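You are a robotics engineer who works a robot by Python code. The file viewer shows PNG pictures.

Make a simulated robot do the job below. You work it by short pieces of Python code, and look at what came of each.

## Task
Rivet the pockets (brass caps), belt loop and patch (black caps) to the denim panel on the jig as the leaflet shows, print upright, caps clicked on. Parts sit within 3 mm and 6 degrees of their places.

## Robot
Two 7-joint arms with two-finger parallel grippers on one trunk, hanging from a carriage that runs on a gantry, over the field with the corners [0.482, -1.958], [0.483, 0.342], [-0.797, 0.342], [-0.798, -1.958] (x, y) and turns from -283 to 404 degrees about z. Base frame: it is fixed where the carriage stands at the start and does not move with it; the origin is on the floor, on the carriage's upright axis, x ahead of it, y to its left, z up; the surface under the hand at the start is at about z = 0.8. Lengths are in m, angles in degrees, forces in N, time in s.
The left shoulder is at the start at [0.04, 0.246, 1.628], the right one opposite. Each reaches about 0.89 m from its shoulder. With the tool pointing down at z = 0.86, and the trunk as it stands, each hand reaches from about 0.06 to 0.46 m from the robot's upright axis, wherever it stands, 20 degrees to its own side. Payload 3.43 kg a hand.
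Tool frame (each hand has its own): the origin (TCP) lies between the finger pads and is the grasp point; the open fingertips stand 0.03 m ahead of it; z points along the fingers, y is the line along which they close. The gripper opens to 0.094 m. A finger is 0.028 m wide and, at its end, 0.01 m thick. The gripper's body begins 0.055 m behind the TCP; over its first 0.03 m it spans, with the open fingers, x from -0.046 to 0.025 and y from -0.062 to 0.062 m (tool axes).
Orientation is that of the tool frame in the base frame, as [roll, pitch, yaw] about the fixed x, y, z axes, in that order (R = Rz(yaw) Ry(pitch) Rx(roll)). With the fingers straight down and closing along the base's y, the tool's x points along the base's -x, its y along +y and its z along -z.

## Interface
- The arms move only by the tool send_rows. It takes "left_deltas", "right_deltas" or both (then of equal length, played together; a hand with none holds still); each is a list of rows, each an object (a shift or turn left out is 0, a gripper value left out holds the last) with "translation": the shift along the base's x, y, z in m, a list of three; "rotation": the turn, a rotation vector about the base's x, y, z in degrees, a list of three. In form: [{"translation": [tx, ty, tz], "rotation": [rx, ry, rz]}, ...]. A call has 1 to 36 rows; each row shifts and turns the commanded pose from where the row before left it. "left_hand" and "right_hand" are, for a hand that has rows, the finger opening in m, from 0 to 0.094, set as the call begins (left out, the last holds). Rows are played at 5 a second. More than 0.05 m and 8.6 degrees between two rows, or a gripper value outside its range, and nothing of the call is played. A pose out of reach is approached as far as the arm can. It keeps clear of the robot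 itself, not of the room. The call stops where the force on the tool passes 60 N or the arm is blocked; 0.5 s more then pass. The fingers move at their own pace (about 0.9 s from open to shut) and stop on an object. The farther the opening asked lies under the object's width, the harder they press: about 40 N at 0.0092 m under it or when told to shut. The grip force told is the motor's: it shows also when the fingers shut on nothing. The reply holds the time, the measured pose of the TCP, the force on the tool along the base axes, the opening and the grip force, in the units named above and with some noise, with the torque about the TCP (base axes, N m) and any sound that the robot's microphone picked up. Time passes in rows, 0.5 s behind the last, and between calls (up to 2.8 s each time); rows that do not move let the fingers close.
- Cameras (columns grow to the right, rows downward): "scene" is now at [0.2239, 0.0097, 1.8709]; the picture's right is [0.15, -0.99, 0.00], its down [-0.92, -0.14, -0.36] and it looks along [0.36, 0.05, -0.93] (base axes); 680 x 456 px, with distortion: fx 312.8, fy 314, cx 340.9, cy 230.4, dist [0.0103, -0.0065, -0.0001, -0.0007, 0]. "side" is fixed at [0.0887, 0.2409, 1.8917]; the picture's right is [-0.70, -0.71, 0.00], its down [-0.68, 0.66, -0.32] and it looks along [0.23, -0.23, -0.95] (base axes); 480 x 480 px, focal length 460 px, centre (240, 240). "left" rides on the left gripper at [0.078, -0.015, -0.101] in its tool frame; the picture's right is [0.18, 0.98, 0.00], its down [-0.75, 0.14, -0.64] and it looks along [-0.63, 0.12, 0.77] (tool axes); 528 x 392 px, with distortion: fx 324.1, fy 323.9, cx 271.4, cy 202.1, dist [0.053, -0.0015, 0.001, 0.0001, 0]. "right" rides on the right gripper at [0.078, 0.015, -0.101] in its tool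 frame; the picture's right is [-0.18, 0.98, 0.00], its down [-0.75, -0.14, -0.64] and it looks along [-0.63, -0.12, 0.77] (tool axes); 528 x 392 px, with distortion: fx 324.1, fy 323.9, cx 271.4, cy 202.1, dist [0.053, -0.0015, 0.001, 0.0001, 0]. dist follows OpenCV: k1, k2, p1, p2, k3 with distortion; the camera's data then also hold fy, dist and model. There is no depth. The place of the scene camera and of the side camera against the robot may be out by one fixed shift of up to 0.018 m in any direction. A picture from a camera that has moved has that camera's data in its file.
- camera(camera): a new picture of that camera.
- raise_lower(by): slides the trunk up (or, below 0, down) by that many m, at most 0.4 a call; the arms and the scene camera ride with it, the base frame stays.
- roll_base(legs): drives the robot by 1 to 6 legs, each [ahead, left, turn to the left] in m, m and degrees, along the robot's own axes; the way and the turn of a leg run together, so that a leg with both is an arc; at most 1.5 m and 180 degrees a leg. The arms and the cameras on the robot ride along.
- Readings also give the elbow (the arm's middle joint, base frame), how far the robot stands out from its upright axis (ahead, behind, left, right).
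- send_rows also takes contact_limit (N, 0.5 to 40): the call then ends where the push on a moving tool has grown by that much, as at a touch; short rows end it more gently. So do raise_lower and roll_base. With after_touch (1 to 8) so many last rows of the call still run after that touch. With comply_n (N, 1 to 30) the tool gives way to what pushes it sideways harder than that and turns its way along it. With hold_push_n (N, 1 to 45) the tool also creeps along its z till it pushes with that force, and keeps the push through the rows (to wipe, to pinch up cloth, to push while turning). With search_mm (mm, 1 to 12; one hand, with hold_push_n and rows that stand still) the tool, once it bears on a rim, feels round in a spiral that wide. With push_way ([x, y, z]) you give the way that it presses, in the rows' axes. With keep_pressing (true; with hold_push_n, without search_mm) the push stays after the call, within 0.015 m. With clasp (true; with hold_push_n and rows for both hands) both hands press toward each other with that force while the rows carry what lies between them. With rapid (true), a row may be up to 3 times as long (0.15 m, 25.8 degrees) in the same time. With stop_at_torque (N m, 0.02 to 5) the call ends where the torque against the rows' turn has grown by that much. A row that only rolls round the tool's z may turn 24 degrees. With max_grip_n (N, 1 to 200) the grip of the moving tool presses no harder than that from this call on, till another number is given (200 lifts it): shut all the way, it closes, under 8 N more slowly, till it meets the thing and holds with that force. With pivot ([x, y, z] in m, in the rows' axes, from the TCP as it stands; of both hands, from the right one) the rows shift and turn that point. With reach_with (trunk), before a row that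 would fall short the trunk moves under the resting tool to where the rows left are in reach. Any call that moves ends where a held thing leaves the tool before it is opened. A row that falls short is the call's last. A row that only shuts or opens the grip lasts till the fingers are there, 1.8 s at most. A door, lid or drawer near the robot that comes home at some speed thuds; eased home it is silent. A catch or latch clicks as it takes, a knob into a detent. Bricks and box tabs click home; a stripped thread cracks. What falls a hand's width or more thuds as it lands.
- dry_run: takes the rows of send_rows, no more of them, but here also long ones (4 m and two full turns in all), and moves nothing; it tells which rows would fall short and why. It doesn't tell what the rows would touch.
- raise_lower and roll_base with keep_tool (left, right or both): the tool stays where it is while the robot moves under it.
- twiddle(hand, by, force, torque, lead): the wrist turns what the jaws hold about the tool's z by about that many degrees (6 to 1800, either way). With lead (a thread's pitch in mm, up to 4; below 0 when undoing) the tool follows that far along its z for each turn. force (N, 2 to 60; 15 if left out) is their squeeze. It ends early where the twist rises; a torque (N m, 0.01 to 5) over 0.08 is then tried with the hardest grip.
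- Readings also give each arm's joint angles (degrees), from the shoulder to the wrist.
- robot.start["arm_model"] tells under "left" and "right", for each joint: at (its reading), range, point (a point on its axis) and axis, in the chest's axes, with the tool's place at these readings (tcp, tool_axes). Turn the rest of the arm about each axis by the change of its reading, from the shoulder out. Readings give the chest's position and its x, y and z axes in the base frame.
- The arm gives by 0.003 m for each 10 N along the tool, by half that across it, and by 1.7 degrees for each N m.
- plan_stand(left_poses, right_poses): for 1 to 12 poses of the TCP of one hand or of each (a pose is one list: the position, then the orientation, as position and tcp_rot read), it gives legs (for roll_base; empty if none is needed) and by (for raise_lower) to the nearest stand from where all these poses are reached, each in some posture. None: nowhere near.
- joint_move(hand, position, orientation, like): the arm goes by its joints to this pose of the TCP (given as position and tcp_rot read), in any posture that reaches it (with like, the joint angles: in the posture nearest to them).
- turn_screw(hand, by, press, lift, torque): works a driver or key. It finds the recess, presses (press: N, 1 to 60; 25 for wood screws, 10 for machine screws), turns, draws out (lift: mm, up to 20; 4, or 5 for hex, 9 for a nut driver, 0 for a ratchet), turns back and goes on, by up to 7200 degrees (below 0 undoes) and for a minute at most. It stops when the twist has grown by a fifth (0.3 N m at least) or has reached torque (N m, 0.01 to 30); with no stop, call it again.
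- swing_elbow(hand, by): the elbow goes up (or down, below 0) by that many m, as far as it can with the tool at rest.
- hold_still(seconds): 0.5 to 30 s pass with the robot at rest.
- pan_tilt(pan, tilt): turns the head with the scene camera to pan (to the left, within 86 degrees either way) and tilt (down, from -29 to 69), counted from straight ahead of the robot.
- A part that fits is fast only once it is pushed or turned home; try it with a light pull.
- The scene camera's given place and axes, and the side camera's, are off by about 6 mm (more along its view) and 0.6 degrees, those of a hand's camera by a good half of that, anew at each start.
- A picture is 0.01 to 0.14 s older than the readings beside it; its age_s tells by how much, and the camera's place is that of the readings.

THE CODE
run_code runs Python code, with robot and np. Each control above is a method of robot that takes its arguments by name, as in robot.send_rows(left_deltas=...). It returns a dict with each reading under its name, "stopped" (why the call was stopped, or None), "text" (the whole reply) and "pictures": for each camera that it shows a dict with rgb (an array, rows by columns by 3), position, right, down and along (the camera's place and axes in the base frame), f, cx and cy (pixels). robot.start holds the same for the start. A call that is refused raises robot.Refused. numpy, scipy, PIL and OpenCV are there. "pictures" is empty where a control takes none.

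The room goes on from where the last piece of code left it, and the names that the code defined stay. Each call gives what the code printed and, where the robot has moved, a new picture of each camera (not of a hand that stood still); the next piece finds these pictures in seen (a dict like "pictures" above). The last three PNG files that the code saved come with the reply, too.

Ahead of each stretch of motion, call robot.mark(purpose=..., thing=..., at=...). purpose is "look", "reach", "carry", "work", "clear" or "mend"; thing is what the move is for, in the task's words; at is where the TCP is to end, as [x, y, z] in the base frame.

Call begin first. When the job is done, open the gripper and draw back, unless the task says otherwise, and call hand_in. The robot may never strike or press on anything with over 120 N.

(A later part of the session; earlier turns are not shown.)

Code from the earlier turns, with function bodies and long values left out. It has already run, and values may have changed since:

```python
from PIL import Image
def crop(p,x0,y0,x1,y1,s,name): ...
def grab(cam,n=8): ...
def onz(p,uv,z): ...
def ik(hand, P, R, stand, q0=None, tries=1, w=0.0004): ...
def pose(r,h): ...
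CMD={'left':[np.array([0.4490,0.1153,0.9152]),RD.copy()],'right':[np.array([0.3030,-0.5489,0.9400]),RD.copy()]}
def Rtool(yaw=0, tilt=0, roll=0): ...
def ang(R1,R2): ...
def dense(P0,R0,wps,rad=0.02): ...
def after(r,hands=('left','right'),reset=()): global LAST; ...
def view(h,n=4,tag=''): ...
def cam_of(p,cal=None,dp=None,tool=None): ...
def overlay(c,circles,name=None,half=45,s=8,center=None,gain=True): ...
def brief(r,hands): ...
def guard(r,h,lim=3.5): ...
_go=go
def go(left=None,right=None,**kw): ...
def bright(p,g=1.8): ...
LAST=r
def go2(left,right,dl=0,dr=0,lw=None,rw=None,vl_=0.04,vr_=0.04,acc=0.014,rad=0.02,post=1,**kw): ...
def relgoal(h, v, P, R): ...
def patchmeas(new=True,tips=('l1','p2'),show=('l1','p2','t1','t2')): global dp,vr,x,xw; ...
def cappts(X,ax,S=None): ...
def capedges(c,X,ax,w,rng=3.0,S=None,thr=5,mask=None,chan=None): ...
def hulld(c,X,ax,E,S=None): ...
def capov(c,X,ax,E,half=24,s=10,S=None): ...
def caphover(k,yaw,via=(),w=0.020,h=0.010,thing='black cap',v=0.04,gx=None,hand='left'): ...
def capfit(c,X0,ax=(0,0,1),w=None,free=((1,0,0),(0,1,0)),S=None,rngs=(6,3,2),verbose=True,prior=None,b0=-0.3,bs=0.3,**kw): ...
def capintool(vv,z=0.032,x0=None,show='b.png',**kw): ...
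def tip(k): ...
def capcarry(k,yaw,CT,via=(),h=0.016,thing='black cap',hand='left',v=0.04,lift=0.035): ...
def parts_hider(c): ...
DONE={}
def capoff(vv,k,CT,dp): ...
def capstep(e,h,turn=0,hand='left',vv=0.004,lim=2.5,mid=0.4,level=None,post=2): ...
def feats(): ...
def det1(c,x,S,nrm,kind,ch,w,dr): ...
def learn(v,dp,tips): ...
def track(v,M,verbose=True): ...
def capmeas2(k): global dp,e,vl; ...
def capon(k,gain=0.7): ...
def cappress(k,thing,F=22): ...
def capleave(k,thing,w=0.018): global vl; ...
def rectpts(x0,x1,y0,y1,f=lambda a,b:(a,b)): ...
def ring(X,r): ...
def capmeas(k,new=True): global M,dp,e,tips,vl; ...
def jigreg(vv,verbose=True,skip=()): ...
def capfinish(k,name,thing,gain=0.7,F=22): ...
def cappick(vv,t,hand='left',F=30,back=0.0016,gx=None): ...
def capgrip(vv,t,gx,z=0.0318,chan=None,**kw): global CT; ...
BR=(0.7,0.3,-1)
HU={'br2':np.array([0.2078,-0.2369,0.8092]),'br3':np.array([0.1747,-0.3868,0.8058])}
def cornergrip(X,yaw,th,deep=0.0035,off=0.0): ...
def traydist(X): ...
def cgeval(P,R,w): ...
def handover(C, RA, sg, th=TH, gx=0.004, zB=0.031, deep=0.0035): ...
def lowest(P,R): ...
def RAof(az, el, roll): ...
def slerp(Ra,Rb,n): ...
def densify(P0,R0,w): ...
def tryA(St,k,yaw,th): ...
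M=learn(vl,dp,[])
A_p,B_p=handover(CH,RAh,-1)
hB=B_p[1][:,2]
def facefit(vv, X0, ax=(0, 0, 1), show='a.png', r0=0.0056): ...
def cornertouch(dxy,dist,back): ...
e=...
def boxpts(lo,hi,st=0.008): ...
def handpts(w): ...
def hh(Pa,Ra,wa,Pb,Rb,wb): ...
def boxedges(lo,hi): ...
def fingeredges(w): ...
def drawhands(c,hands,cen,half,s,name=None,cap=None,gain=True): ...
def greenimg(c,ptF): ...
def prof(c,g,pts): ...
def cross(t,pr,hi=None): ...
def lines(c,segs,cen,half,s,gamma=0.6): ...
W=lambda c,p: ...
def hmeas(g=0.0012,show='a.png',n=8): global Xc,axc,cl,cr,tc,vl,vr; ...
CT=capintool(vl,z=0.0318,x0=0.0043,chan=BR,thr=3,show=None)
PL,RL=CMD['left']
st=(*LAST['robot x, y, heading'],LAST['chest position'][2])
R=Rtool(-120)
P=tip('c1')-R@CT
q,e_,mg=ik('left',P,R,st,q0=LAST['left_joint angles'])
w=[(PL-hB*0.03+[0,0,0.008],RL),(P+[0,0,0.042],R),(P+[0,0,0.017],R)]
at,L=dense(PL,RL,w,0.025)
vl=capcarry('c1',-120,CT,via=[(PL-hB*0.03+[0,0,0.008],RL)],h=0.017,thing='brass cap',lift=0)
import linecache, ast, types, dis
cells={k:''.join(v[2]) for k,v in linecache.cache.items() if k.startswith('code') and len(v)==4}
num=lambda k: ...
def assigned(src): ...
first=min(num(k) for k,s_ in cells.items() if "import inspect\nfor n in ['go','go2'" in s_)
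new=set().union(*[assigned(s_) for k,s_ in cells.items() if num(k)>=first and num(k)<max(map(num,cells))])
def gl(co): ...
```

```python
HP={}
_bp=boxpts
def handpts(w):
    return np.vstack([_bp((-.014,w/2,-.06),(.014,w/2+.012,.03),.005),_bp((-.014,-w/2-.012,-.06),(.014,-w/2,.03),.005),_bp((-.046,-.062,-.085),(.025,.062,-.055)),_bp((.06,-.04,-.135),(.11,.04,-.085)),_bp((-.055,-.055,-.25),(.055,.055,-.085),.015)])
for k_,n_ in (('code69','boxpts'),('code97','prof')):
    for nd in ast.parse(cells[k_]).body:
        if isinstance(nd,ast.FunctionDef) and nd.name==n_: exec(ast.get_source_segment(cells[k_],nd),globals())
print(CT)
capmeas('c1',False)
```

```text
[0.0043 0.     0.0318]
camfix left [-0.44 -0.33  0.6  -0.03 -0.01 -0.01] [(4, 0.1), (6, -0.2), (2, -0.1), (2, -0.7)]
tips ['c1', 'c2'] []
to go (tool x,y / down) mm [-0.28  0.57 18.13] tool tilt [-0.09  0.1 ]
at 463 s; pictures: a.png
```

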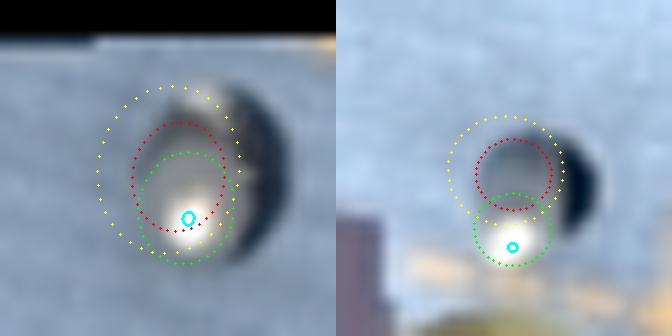

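```python
r=capstep(e*[.8,.8,1],0.0028,vv=0.006); capmeas2('c1'); crop(bright(vl),200,70,340,190,7,'c.png')
```

```text
left t 464.5 pos [0.3411, 0.1967, 0.8551] rot [-179.9, 0.0, 59.6] F [-0.3, 0.5, 0.1] T [0.04, -0.04, 0.01] w 0.0105 g 28.0 q [ 44  57 -86  95 -54 -26  18]
track [ 0.48  0.35  0.22 -0.   -0.02 -0.06] inl 22 of 22 learnt 22 sd [0.11 0.11 0.15]
to go (tool x,y / down) mm [1.23 0.28 3.82] tool tilt [-0.03  0.02]
at 465 s; pictures: scene, left, side, c.png
```

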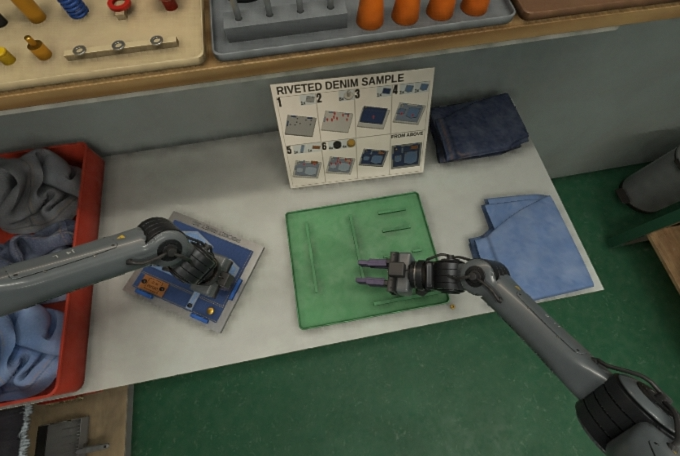

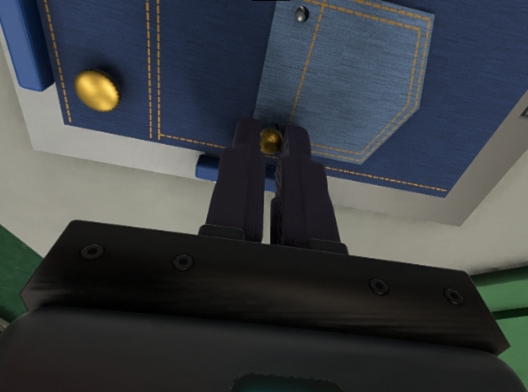

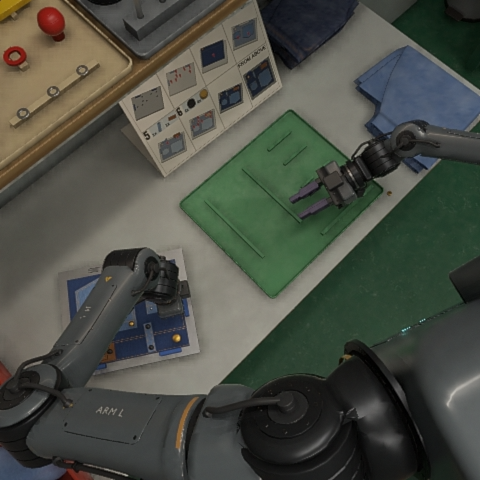

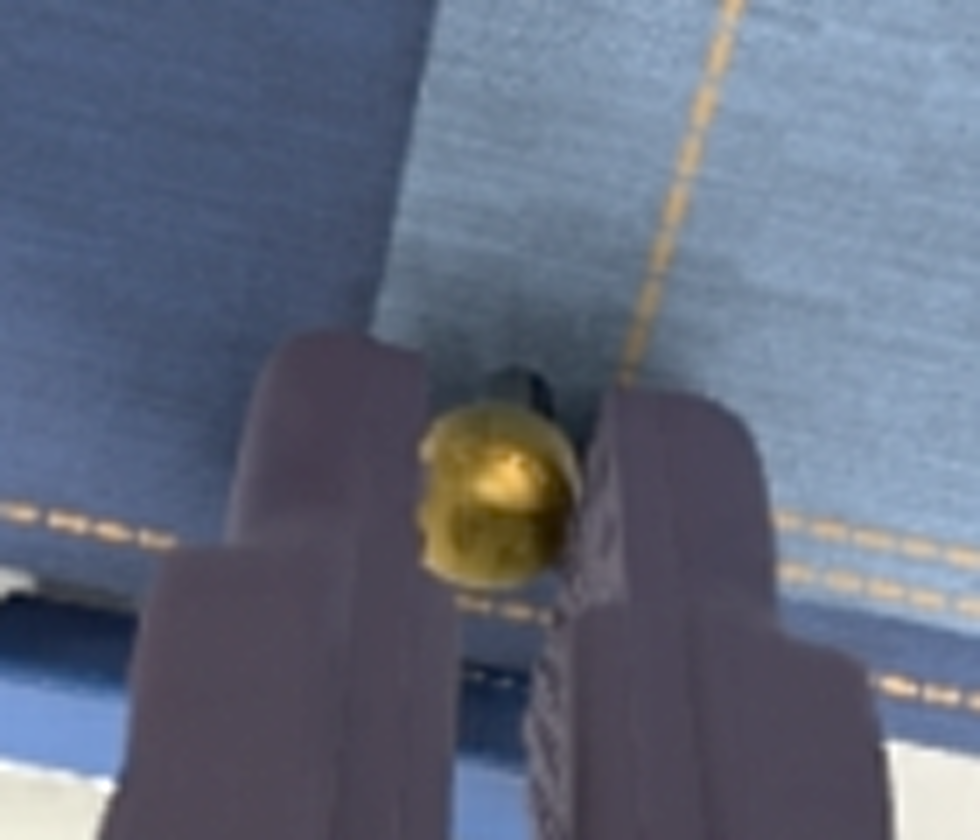

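```python
capfinish('c1','br2','brass cap',gain=0.65)
```

```text
left t 466.6 pos [0.3421, 0.1978, 0.8486] rot [-179.9, 0.0, 59.6] F [0.1, -0.6, -0.4] T [0.0, 0.01, 0.02] w 0.0105 g 27.7 q [ 43  56 -86  94 -54 -26  17]
STOPPED stopped in row 7 (left hand): the force on the tool changed by as much as was asked; the commanded pose now li
  > heard: snap
track [ 0.2   0.22  0.18 -0.1  -0.05  0.02] inl 22 of 22 learnt 22 sd [0.1  0.12 0.15]
to go (tool x,y / down) mm [-0.45  0.03 -2.75] tool tilt [ 0.   -0.04]
Traceback (most recent call last):
  File "code204", line 2, in <module>
    capfinish('c1','br2','brass cap',gain=0.65)
    ~~~~~~~~~^^^^^^^^^^^^^^^^^^^^^^^^^^^^^^^^^^
  File "code160", line 4, in capfinish
    if e[2]<0.0028: raise Halt('not on the post')
                    ^^^^^^^^^^^^^^^^^^^^^^^^^^^^^
Halt: not on the post
at 467 s; pictures: scene, left, side
```

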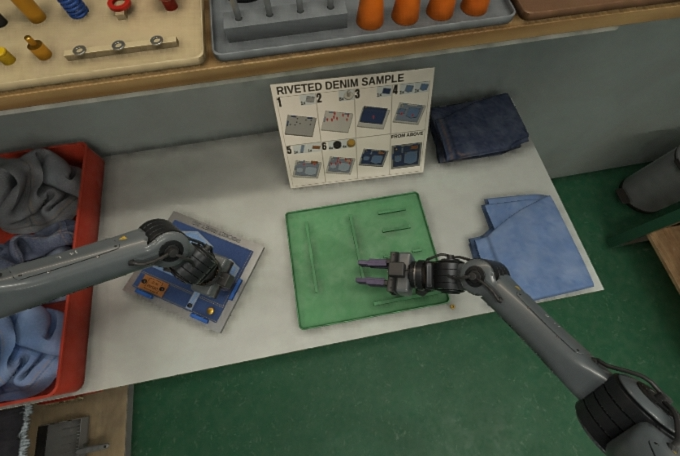

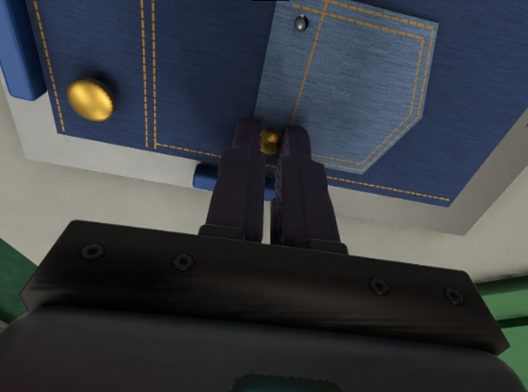

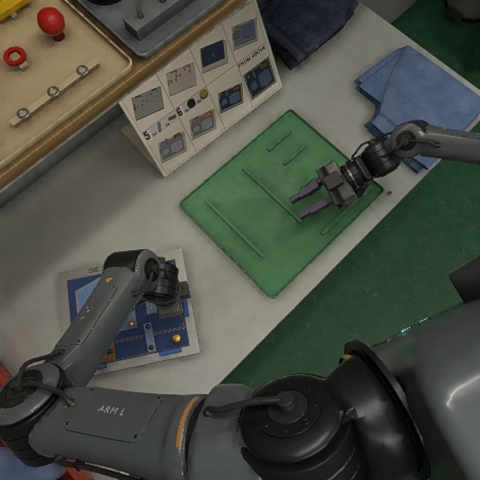

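```python
print(LAST['text']); print(CMD['left'][0], tip('c1'), tip('p1'))
print(capintool(vl,z=0.0318,x0=0.0043,chan=BR,thr=2))
crop(bright(vl),200,70,340,190,7,'c.png')
```

```text
time_s: 466.6
left_position: [0.3421, 0.1978, 0.8486]
left_tcp_rot: [-179.9, 0.0, 59.6]
left_wrist_force: [0.1, -0.6, -0.4]
left_wrist_torque: [0.0, 0.01, 0.02]
left_gripper_width: 0.0105
left_grasp_force: 27.7
left_joint angles: [43.3, 56.0, -86.5, 93.7, -53.5, -26.2, 17.2]
left_elbow: [0.2475, 0.4184, 1.2723]
right_position: [0.286, -0.1748, 0.9001]
right_tcp_rot: [-179.9, 66.0, -109.2]
right_wrist_force: [0.2, 0.3, 0.2]
right_wrist_torque: [-0.05, -0.01, 0.01]
right_gripper_width: 0.0336
right_grasp_force: 0.1
right_joint angles: [30.7, 31.5, -64.7, 70.9, -41.6, 25.1, 13.3]
right_elbow: [-0.0402, -0.443, 1.1738]
left joints allow a turn about the tool's z of: [210.0, -360.0]
trunk travel left (down, up): [-0.582, 0.199]
robot x, y, heading: [-0.0988, 0.0029, -19.3]
stands out: [0.472, 0.094, 0.581, 0.481]
chest position: [-0.0996, 0.0031, 1.4291]
chest axes: [[0.9422, -0.335, 0.0], [0.335, 0.9422, 0.0], [0.0, 0.0, 1.0]]
head pan, tilt: [8.7, 68.8]
heard: snap
stopped in row 7 (left hand): the force on the tool changed by as much as was asked; the commanded pose now lies on the row's line, as far along as the tool got
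[0.3421 0.1978 0.8486] [0.3443 0.2012 0.82  ] [0.377  0.2987 0.82  ]
cap [0.3441 0.2014 0.8171] n 16 inl 0.94 bias -0.16
cap in tool [ 4.24 -0.16 31.8 ]
[ 0.0042 -0.0002  0.0318]
at 467 s; pictures: b.png, c.png
```

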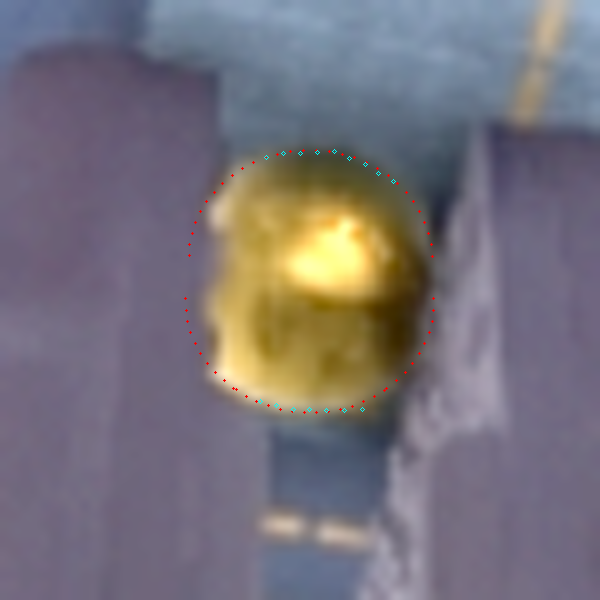

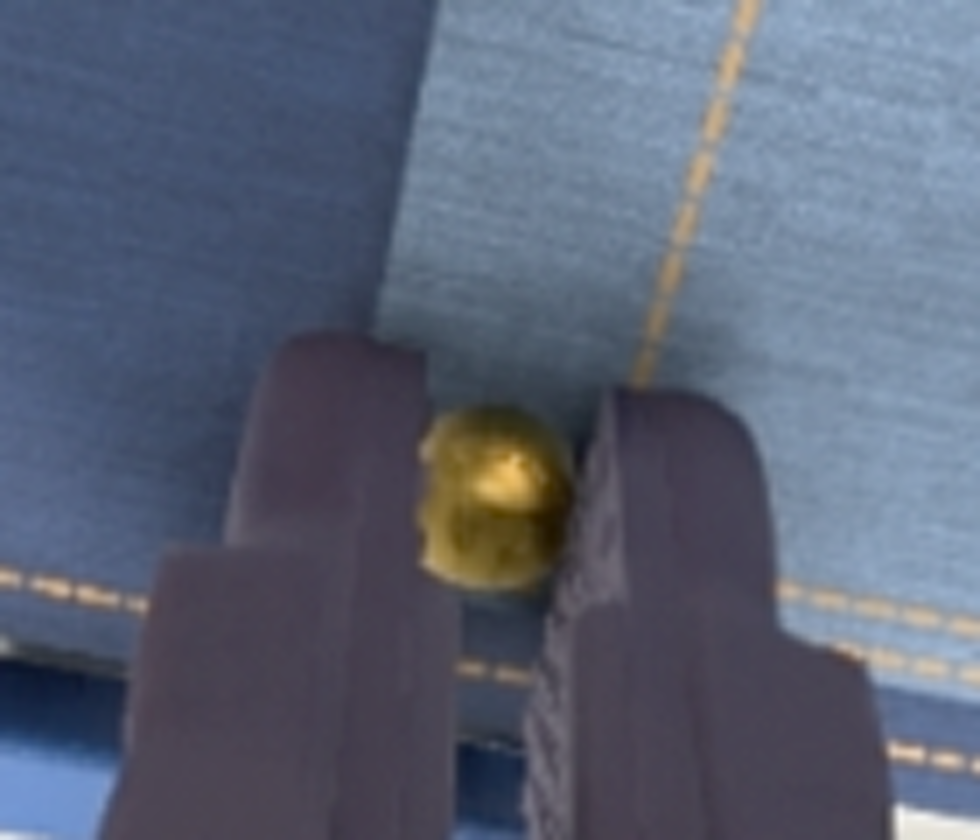

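```python
snap=cappress('c1','brass cap',22); print(snap)
print(capintool(vl,z=0.0326,x0=0.0039,chan=BR,thr=2))
```

```text
left t 467.9 pos [0.3423, 0.1973, 0.8465] rot [-179.8, 0.0, 59.5] F [-5.3, 1.9, 24.4] T [0.05, 0.07, 0.03] w 0.0105 g 27.8 q [ 43  56 -86  93 -53 -26  17]
track [ 0.09  0.31 -0.01 -0.07 -0.05  0.05] inl 21 of 21 learnt 22 sd [0.1  0.11 0.15]
to go (tool x,y / down) mm [-0.72 -0.29 -5.62] tool tilt [-0.06 -0.02]
False
cap [0.3439 0.1995 0.8136] n 14 inl 0.93 bias 0.26
cap in tool [ 2.25  0.14 32.6 ]
[0.0022 0.0001 0.0326]
at 468 s; pictures: scene, side, b.png
```

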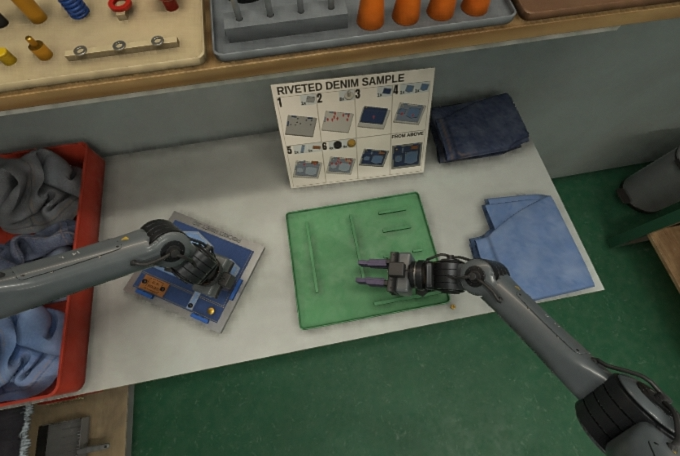

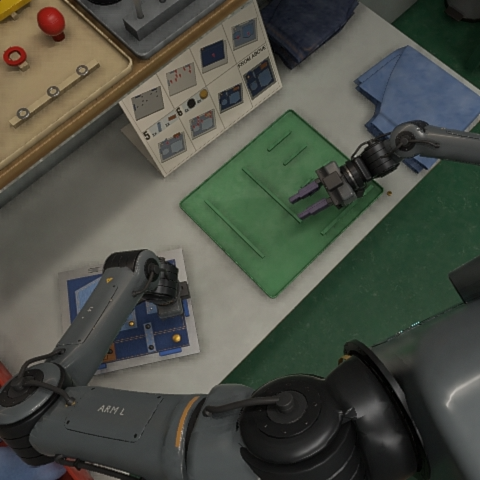

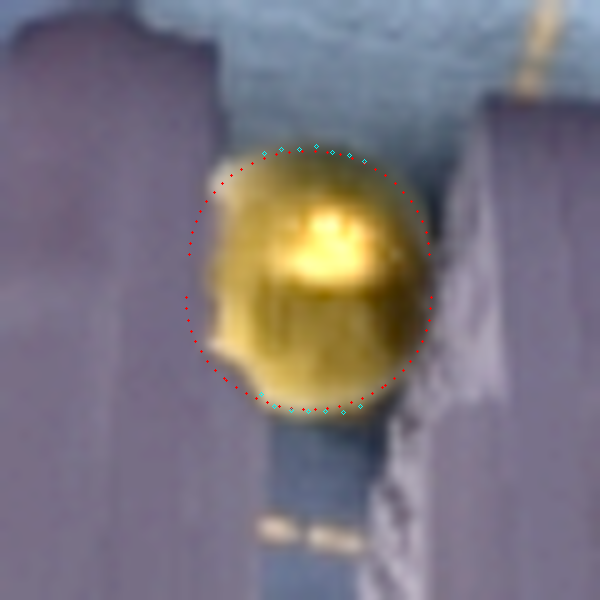

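```python
DONE['c1']='br2'; capleave('c1','brass cap')
dp=track(vl,M); c=cam_of(vl,dp=dp)
X,E=capfit(c,tip('c1')-[0,0,0.004],w=vl['w'],free=[(0,0,1)],chan=BR,thr=3,rngs=(5,3,2)); Image.fromarray(capov(c,X,(0,0,1),E,30,10)).save('b.png')
```

```text
left t 469.0 pos [0.3423, 0.1972, 0.8466] rot [-179.9, 0.0, 59.6] F [0.2, 0.4, 2.0] T [-0.01, 0.05, -0.01] w 0.0105 g 27.2 q [ 43  56 -86  93 -53 -26  17]
left t 471.1 pos [0.3431, 0.197, 0.8663] rot [-179.9, 0.0, 59.6] F [0.5, 0.4, -0.4] T [0.0, -0.01, -0.04] w 0.0176 g 0.1 q [ 44  58 -85  97 -56 -27  19]
track [-0.13  0.84  0.54 -0.07 -0.05 -0.05] inl 21 of 21 learnt 22 sd [0.13 0.15 0.17]
cap [0.3443 0.2012 0.8176] n 33 inl 0.79 bias -0.87
at 471 s; pictures: scene, left, side, c.png, b.png
```

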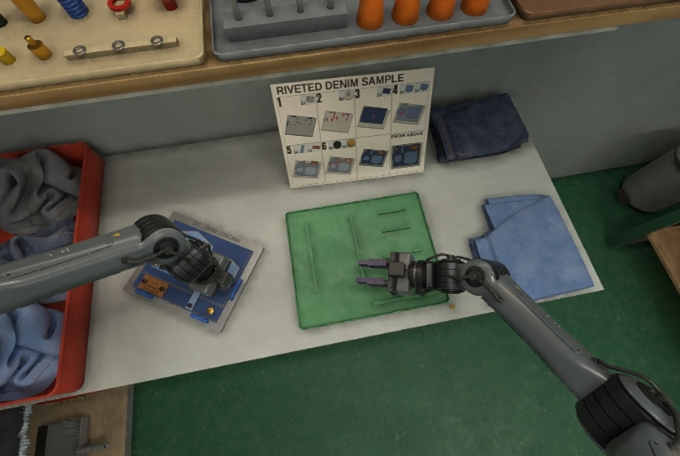

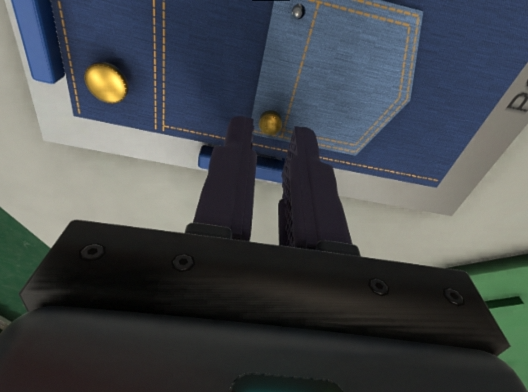

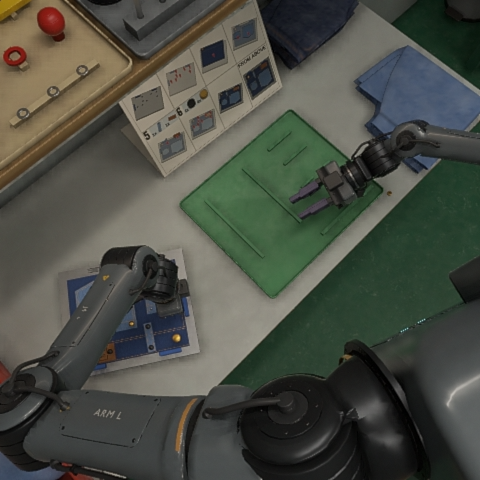

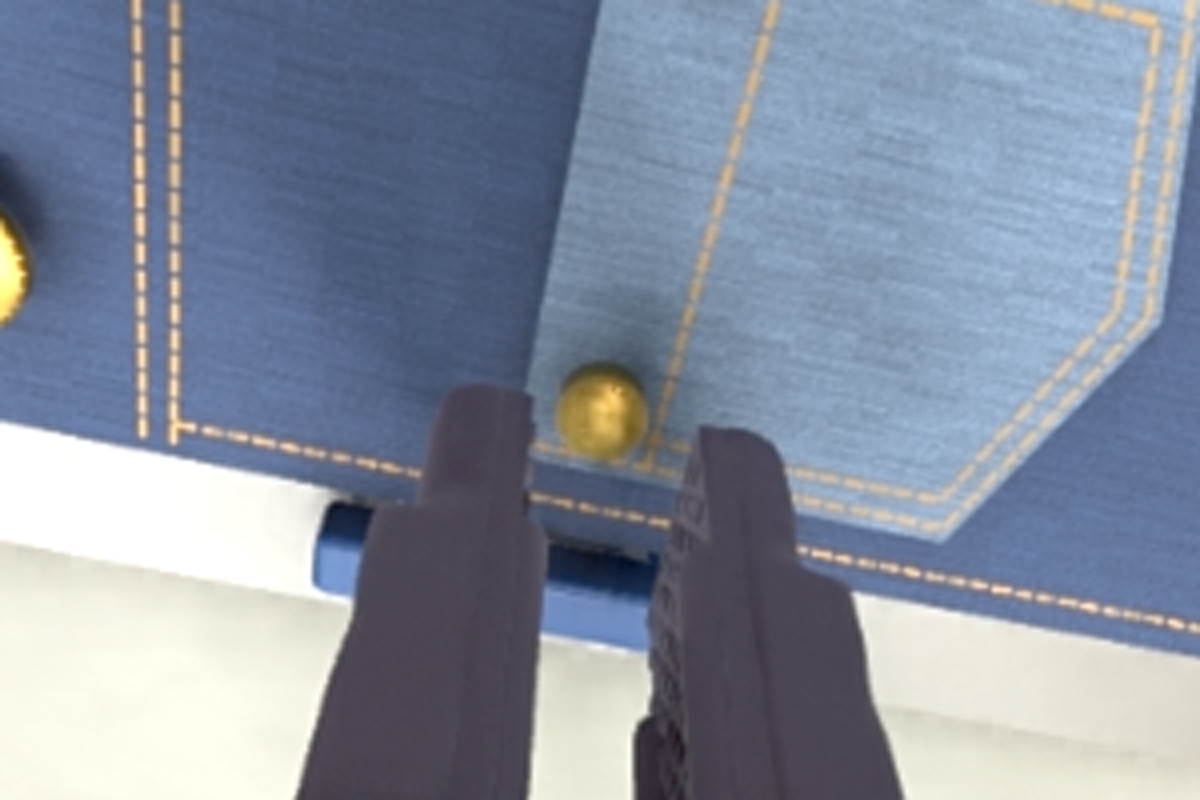

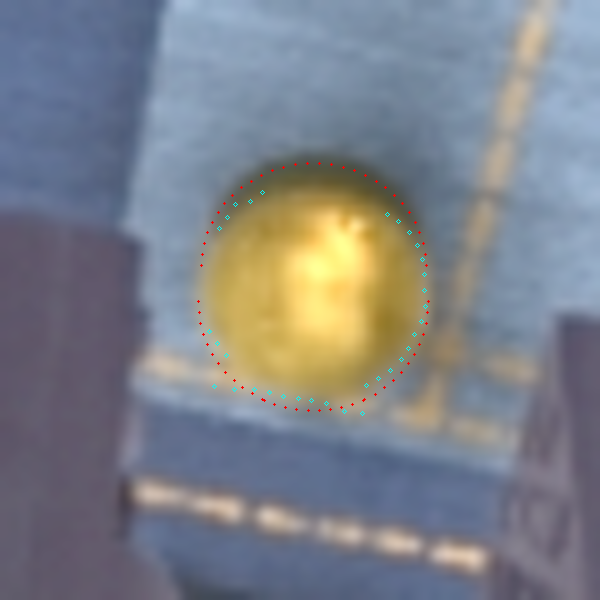

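```python
Pg,Rg=cornergrip(HU['br3'],210,47,off=0.0004); print(Pg)
PL,RL=CMD['left']; PR,RR=CMD['right']; print(ang(RR,Rg))
Rs=slerp(RR,Rg,4); Pa=Pg+[-0.012,-0.007,0.05]
wr=[(PR+(Pa-PR)*f+np.array([0,0,0.02])*np.sin(np.pi*f),R_) for f,R_ in zip((.25,.5,.75,1),Rs)]+[(Pg+[0,0,0.014],Rg)]
wl=[(PL+[0,-0.01,0.03],RL),(B_p[0]-hB*0.11,B_p[1])]
atR,LR=dense(PR,RR,wr,0.02); atL,LL=dense(PL,RL,wl,0.02)
for f in np.linspace(0,1,11):
    p,r_=atR(f*LR); p2,r2=atL(f*LL); tips_=np.array([[x,y,.03] for x in (-.014,.014) for y in (-.028,.028)])
    print(p,'low %.3f tip %.3f'%(lowest(p,r_),(tips_@r_.T+p)[:,2].min()),'| left low %.3f tip %.3f'%(lowest(p2,r2),(tips_@r2.T+p2)[:,2].min()),'hh %.3f'%hh(p,r_,.034,p2,r2,.018))
print(_go(left=wl,right=wr,dry=True,v=0.04,acc=0.008))
sc=grab('scene',8); sc['cam']='scene'; sd=grab('side',8); sd['cam']='side'
Image.fromarray(np.hstack([overlay(cam_of(p),[(HU['br3'],0.006)],half=30,s=10) for p in (sc,sd)])).save('a.png')
```

```text
[ 0.1635 -0.3933  0.8329]
157.86815616925892
[ 0.2856 -0.1762  0.9011] low 0.837 tip 0.876 | left low 0.921 tip 0.836 hh 0.277
[ 0.2716 -0.1995  0.9051] low 0.848 tip 0.873 | left low 0.950 tip 0.867 hh 0.290
[ 0.2576 -0.2229  0.9091] low 0.867 tip 0.871 | left low 0.947 tip 0.870 hh 0.296
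[ 0.2436 -0.2463  0.911 ] low 0.891 tip 0.869 | left low 0.942 tip 0.873 hh 0.307
[ 0.2296 -0.2697  0.9115] low 0.903 tip 0.868 | left low 0.938 tip 0.877 hh 0.322
[ 0.2156 -0.2931  0.9111] low 0.910 tip 0.869 | left low 0.933 tip 0.882 hh 0.326
[ 0.2016 -0.3165  0.9067] low 0.904 tip 0.864 | left low 0.928 tip 0.887 hh 0.334
[ 0.1876 -0.3398  0.9024] low 0.897 tip 0.860 | left low 0.924 tip 0.894 hh 0.340
[ 0.1737 -0.3632  0.8952] low 0.890 tip 0.855 | left low 0.921 tip 0.901 hh 0.349
[ 0.1597 -0.3866  0.8874] low 0.887 tip 0.853 | left low 0.920 tip 0.909 hh 0.361
[ 0.1635 -0.3933  0.8469] low 0.851 tip 0.816 | left low 0.920 tip 0.918 hh 0.351
every row is in reach
at 471 s; pictures: scene, side, a.png
```

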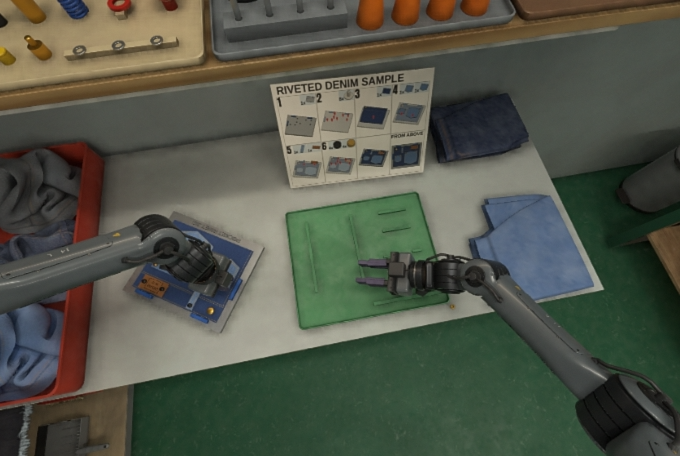

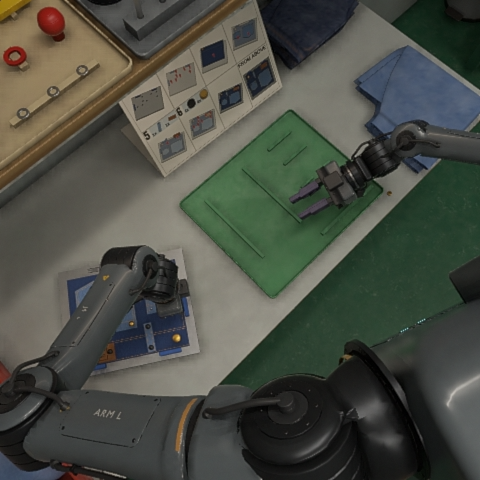

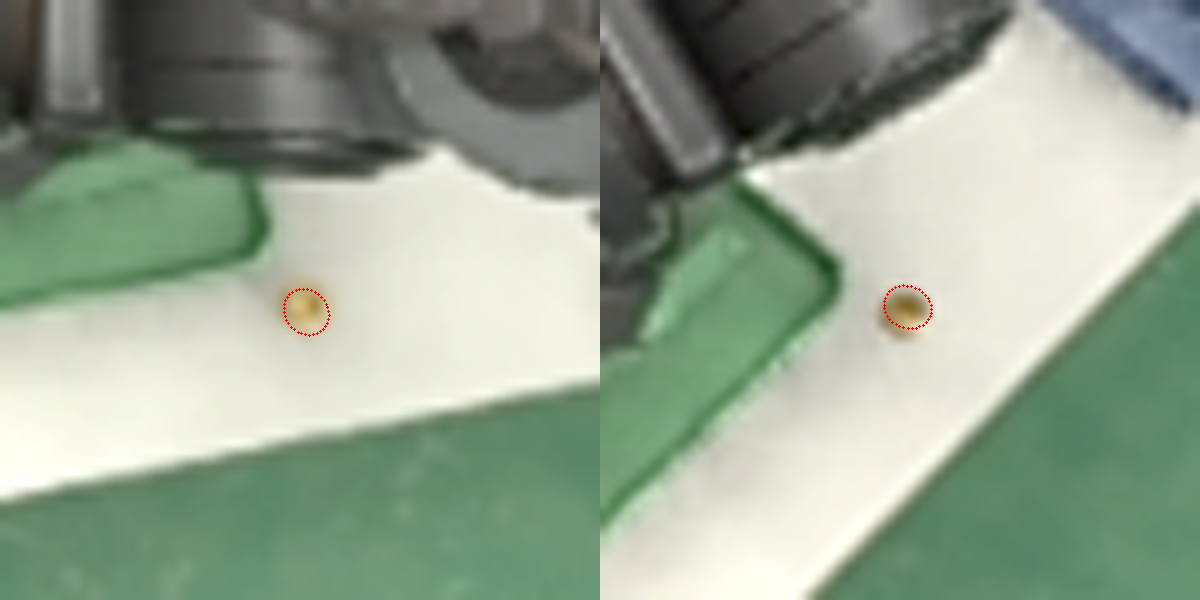

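```python
robot.mark(purpose='reach',thing='brass cap',at=[float(a) for a in Pg])
r=go2(wl,wr,rw=0.018,vl_=0.035,vr_=0.04,acc=0.008); guard(r,'left'); guard(r,'right'); print(r['left_elbow'],r['right_elbow'])
vr=view('right',8); crop(bright(vr),170,60,370,260,5,'b.png')
Xf,rf=facefit(vr,HU['br3']); c=cam_of(vr); P_,R_=cornergrip(Xf,210,47,off=0.0004); print('to go',((P_-c['P'])*1000).round(2))
```

```text
left t 477.5 pos [0.3402, -0.0096, 0.9538] rot [113.0, 0.3, -19.5] F [-0.9, -0.6, 0.1] T [0.04, 0.0, -0.03] w 0.0176 g 0.1 q [ 45  50 -88  85 -22  37 -60]
right t 477.5 pos [0.164, -0.3922, 0.8468] rot [-179.9, -47.0, 30.2] F [0.1, 0.2, -0.9] T [0.0, -0.01, -0.03] w 0.0205 g 0.0 q [  32   62  -95   90    7    6 -130]
[0.2631, 0.3882, 1.2592] [-0.149, -0.5439, 1.2687]
face [ 0.1749 -0.3869  0.8058] r 5.81 n 41 inl 0.95
to go [ -0.01  -1.81 -13.85]
at 478 s; pictures: scene, right, left, side, b.png, a.png
```

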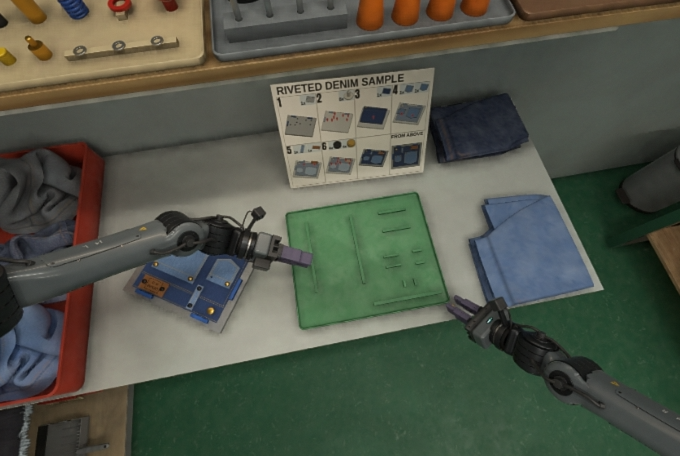

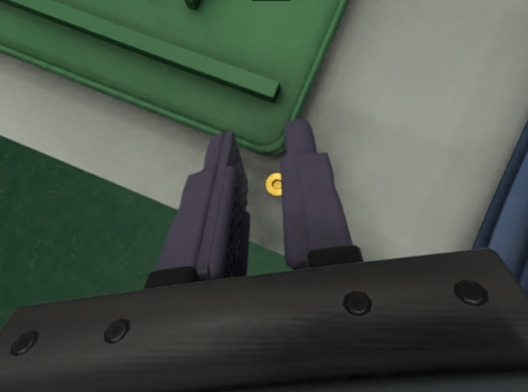

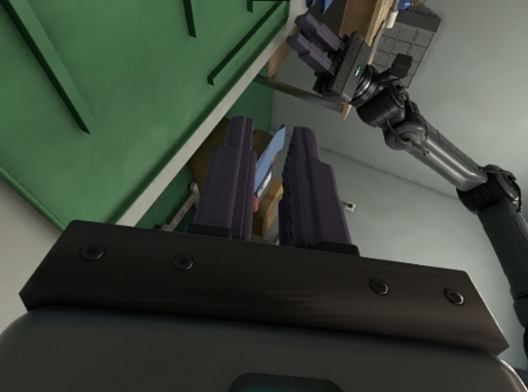

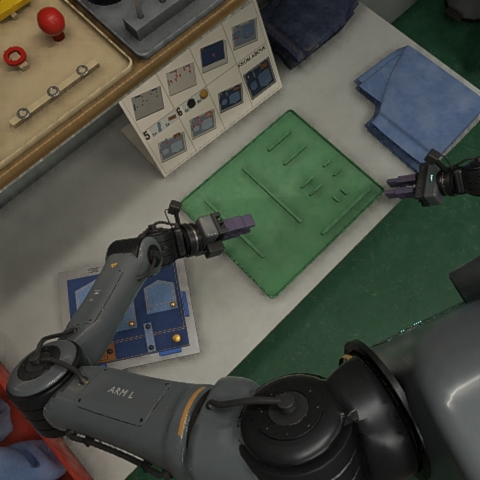

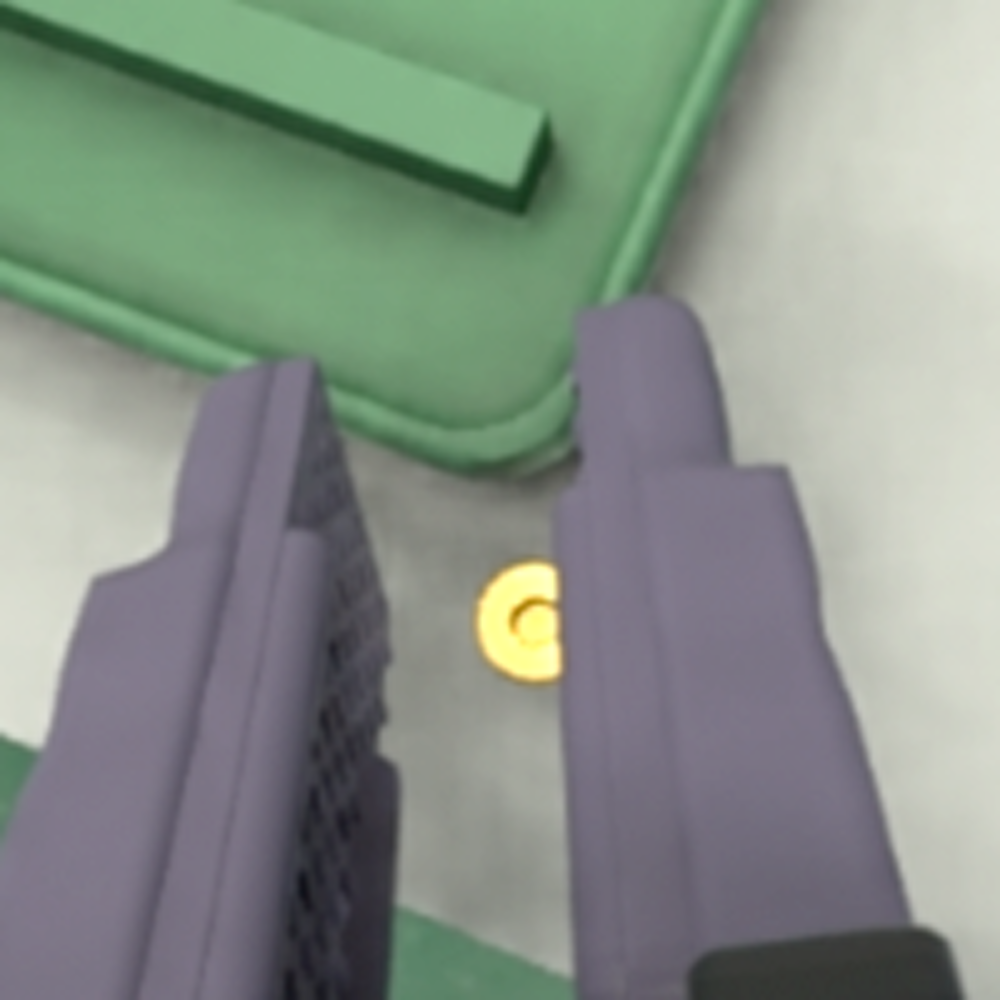

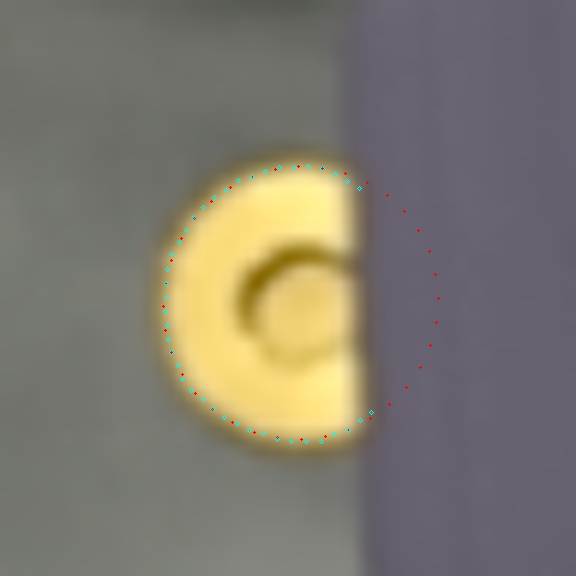

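```python
c=cam_of(vr); P_,R_=cornergrip(Xf,210,47,off=0.0008)
rim=np.array([(230,380),(330,420),(400,452),(450,468),(500,468),(540,450),(570,420),(640,290),(700,150)])/5.+[170,60]
Xr=np.array([onz(c,u,0.8105) for u in rim]).reshape(-1,3)
dv=np.array([np.cos(np.radians(30)),np.sin(np.radians(30)),0]); nv=np.array([-dv[1],dv[0],0])
print(np.round(np.c_[(Xr-Xf)@dv,(Xr-Xf)@nv]*1000,1))
```

```text
[[ 28.2  27.2]
 [ 22.3  17.4]
 [ 17.9  10.7]
 [ 15.4   5.9]
 [ 14.6   0.9]
 [ 15.8  -3.3]
 [ 18.3  -6.6]
 [ 30.3 -15.2]
 [ 43.5 -22.9]]
at 478 s; pictures: none, as the robot has not moved
```

```python
Pq,Rq=relgoal('right',vr,*cornergrip(Xf,210,47,off=0.0008)); P0,R0=CMD['right']; d=Pq+[0,0,0.004]-P0; d[:2]*=0.8
r=go(right=[(P0+d*[1,1,0.4],Rq),(P0+d,Rq)],v=0.004,acc=0.0015,rad=0.003,post=1,contact_limit=2.0)
vr=view('right',8); Xf,rf=facefit(vr,Xf); c=cam_of(vr); P_,R_=cornergrip(Xf,210,47,off=0.0006); tg=P_-c['P']; print('to go',(tg*1000).round(2),'along/lateral',tg@dv*1000,tg@nv*1000)
```

```text
right t 479.8 pos [0.1638, -0.3943, 0.8374] rot [-179.9, -47.1, 29.7] F [-0.3, 0.7, -0.4] T [-0.01, -0.02, -0.01] w 0.0181 g 0.0 q [  31   61  -94   88    8    7 -130]
face [ 0.1749 -0.3872  0.8058] r 5.85 n 43 inl 0.95
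to go [ 0.54  0.01 -4.31] along/lateral 0.4704269638546731 -0.25887351134457787
at 480 s; pictures: scene, right, side, a.png
```

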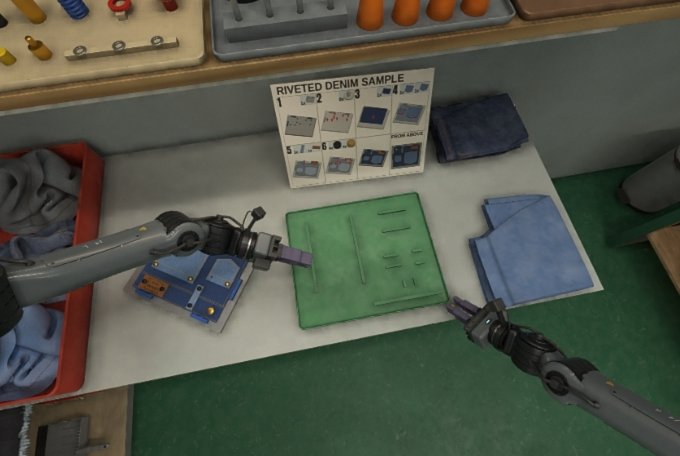

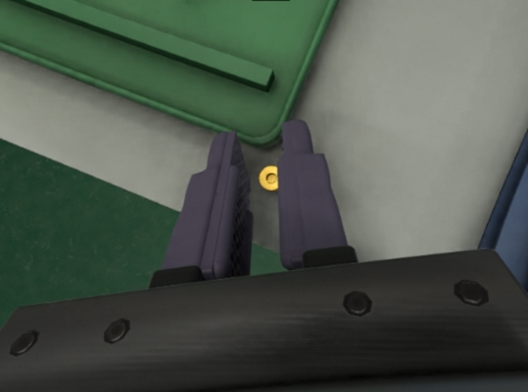

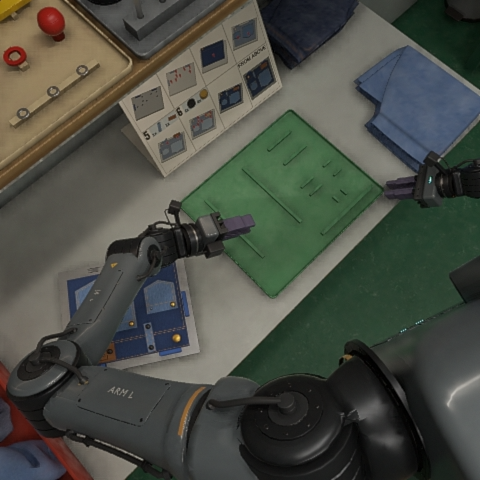

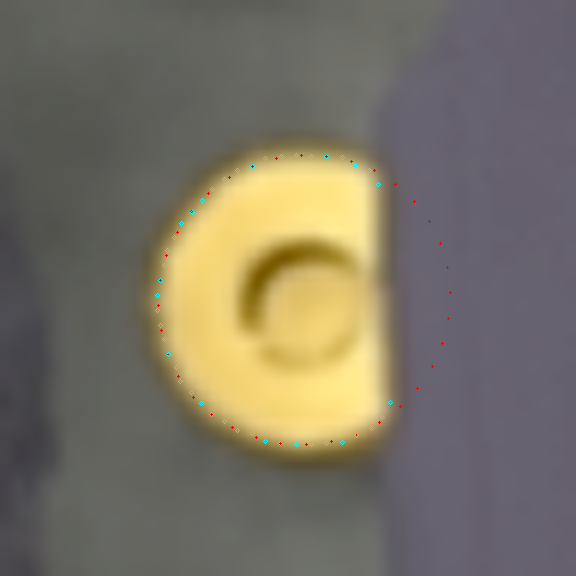

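```python
dxy=dv*0.0007-nv*0.0002
r=cornertouch(dxy[:2],0.0062,dv*0.0003+[0,0,0.0021])
vr=view('right',8); Xf,rf=facefit(vr,Xf); c=cam_of(vr); P_,R_=cornergrip(Xf,210,47,off=0.0); tg=P_-c['P']; print('apex to axis',(tg*1000).round(2),'along/lateral',tg@dv*1000,tg@nv*1000,c['P'])
```

```text
right t 482.7 pos [0.1661, -0.3934, 0.833] rot [-179.9, -47.1, 29.7] F [-0.7, -0.6, 0.2] T [-0.03, -0.01, -0.02] w 0.0181 g 0.0 q [  30   60  -94   87    8    7 -130]
  > a touch in row 9; it went on from row 11
face [ 0.1747 -0.387   0.8058] r 5.82 n 46 inl 0.94
apex to axis [-1.56 -0.56  0.1 ] along/lateral -1.6350867879767865 0.29162104441316117 [ 0.1654 -0.3927  0.8328]
at 483 s; pictures: scene, right, side, a.png
```

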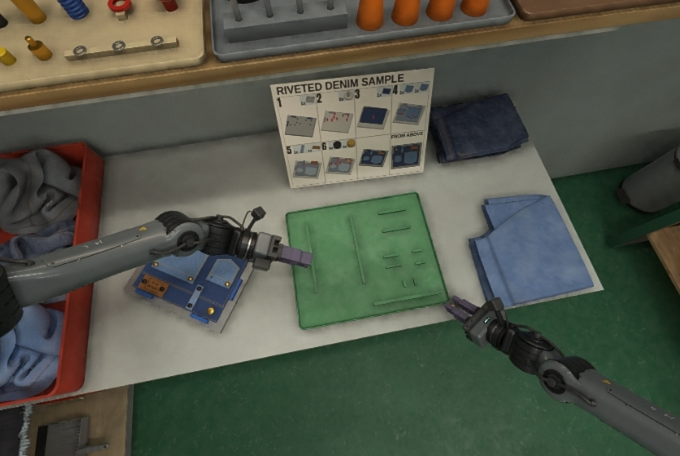

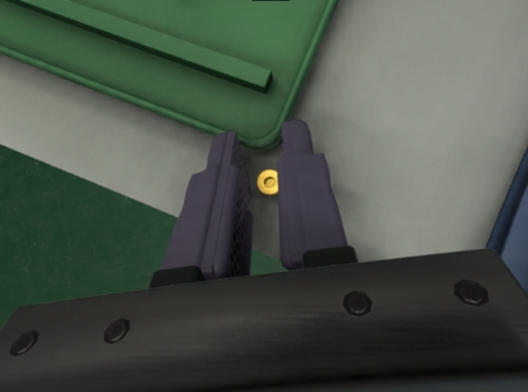

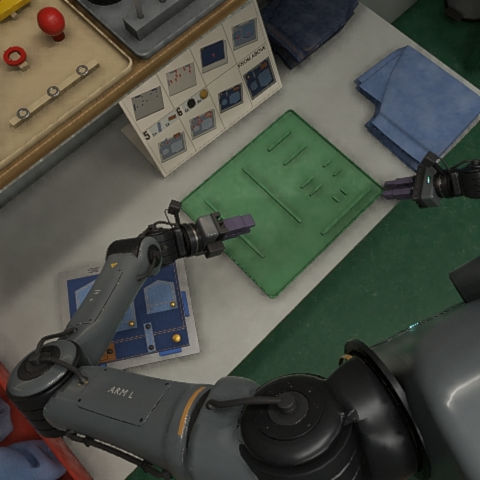

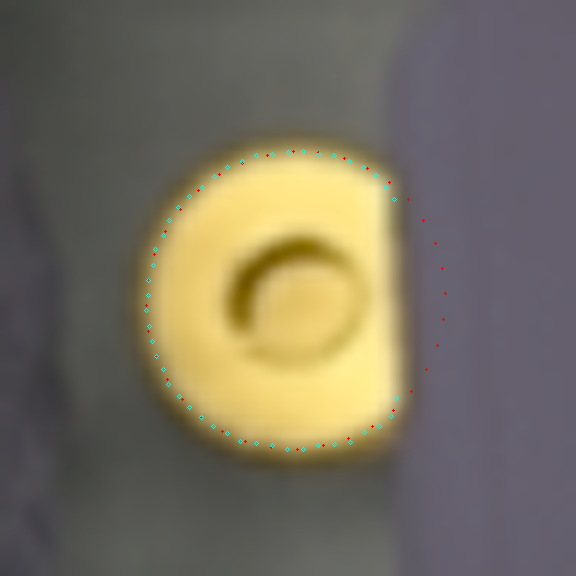

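```python
P0,R0=CMD['right']; r=robot.send_rows(right_deltas=[{'translation':[float(a) for a in -dv*0.0005]}]*2); after(r); CMD['right'][0]=pose(r,'right')[0]; brief(r,['right'])
vr=view('right',8); Xf,rf=facefit(vr,Xf); c=cam_of(vr); P_,R_=cornergrip(Xf,210,47,off=0.0); tg=P_-c['P']; print('apex to axis',(tg*1000).round(2),'along/lateral',tg@dv*1000,tg@nv*1000,c['P'])
```

```text
right t 483.4 pos [0.1644, -0.3946, 0.8328] rot [-179.9, -47.1, 29.7] F [0.4, 0.4, -0.6] T [-0.01, 0.01, 0.01] w 0.0181 g 0.1 q [  30   60  -94   87    8    7 -130]
face [ 0.1749 -0.388   0.8058] r 5.86 n 45 inl 0.96
apex to axis [ 0.07  0.02 -0.11] along/lateral 0.07337607141667603 -0.017434244676859605 [ 0.164  -0.3942  0.833 ]
at 483 s; pictures: scene, side, a.png
```

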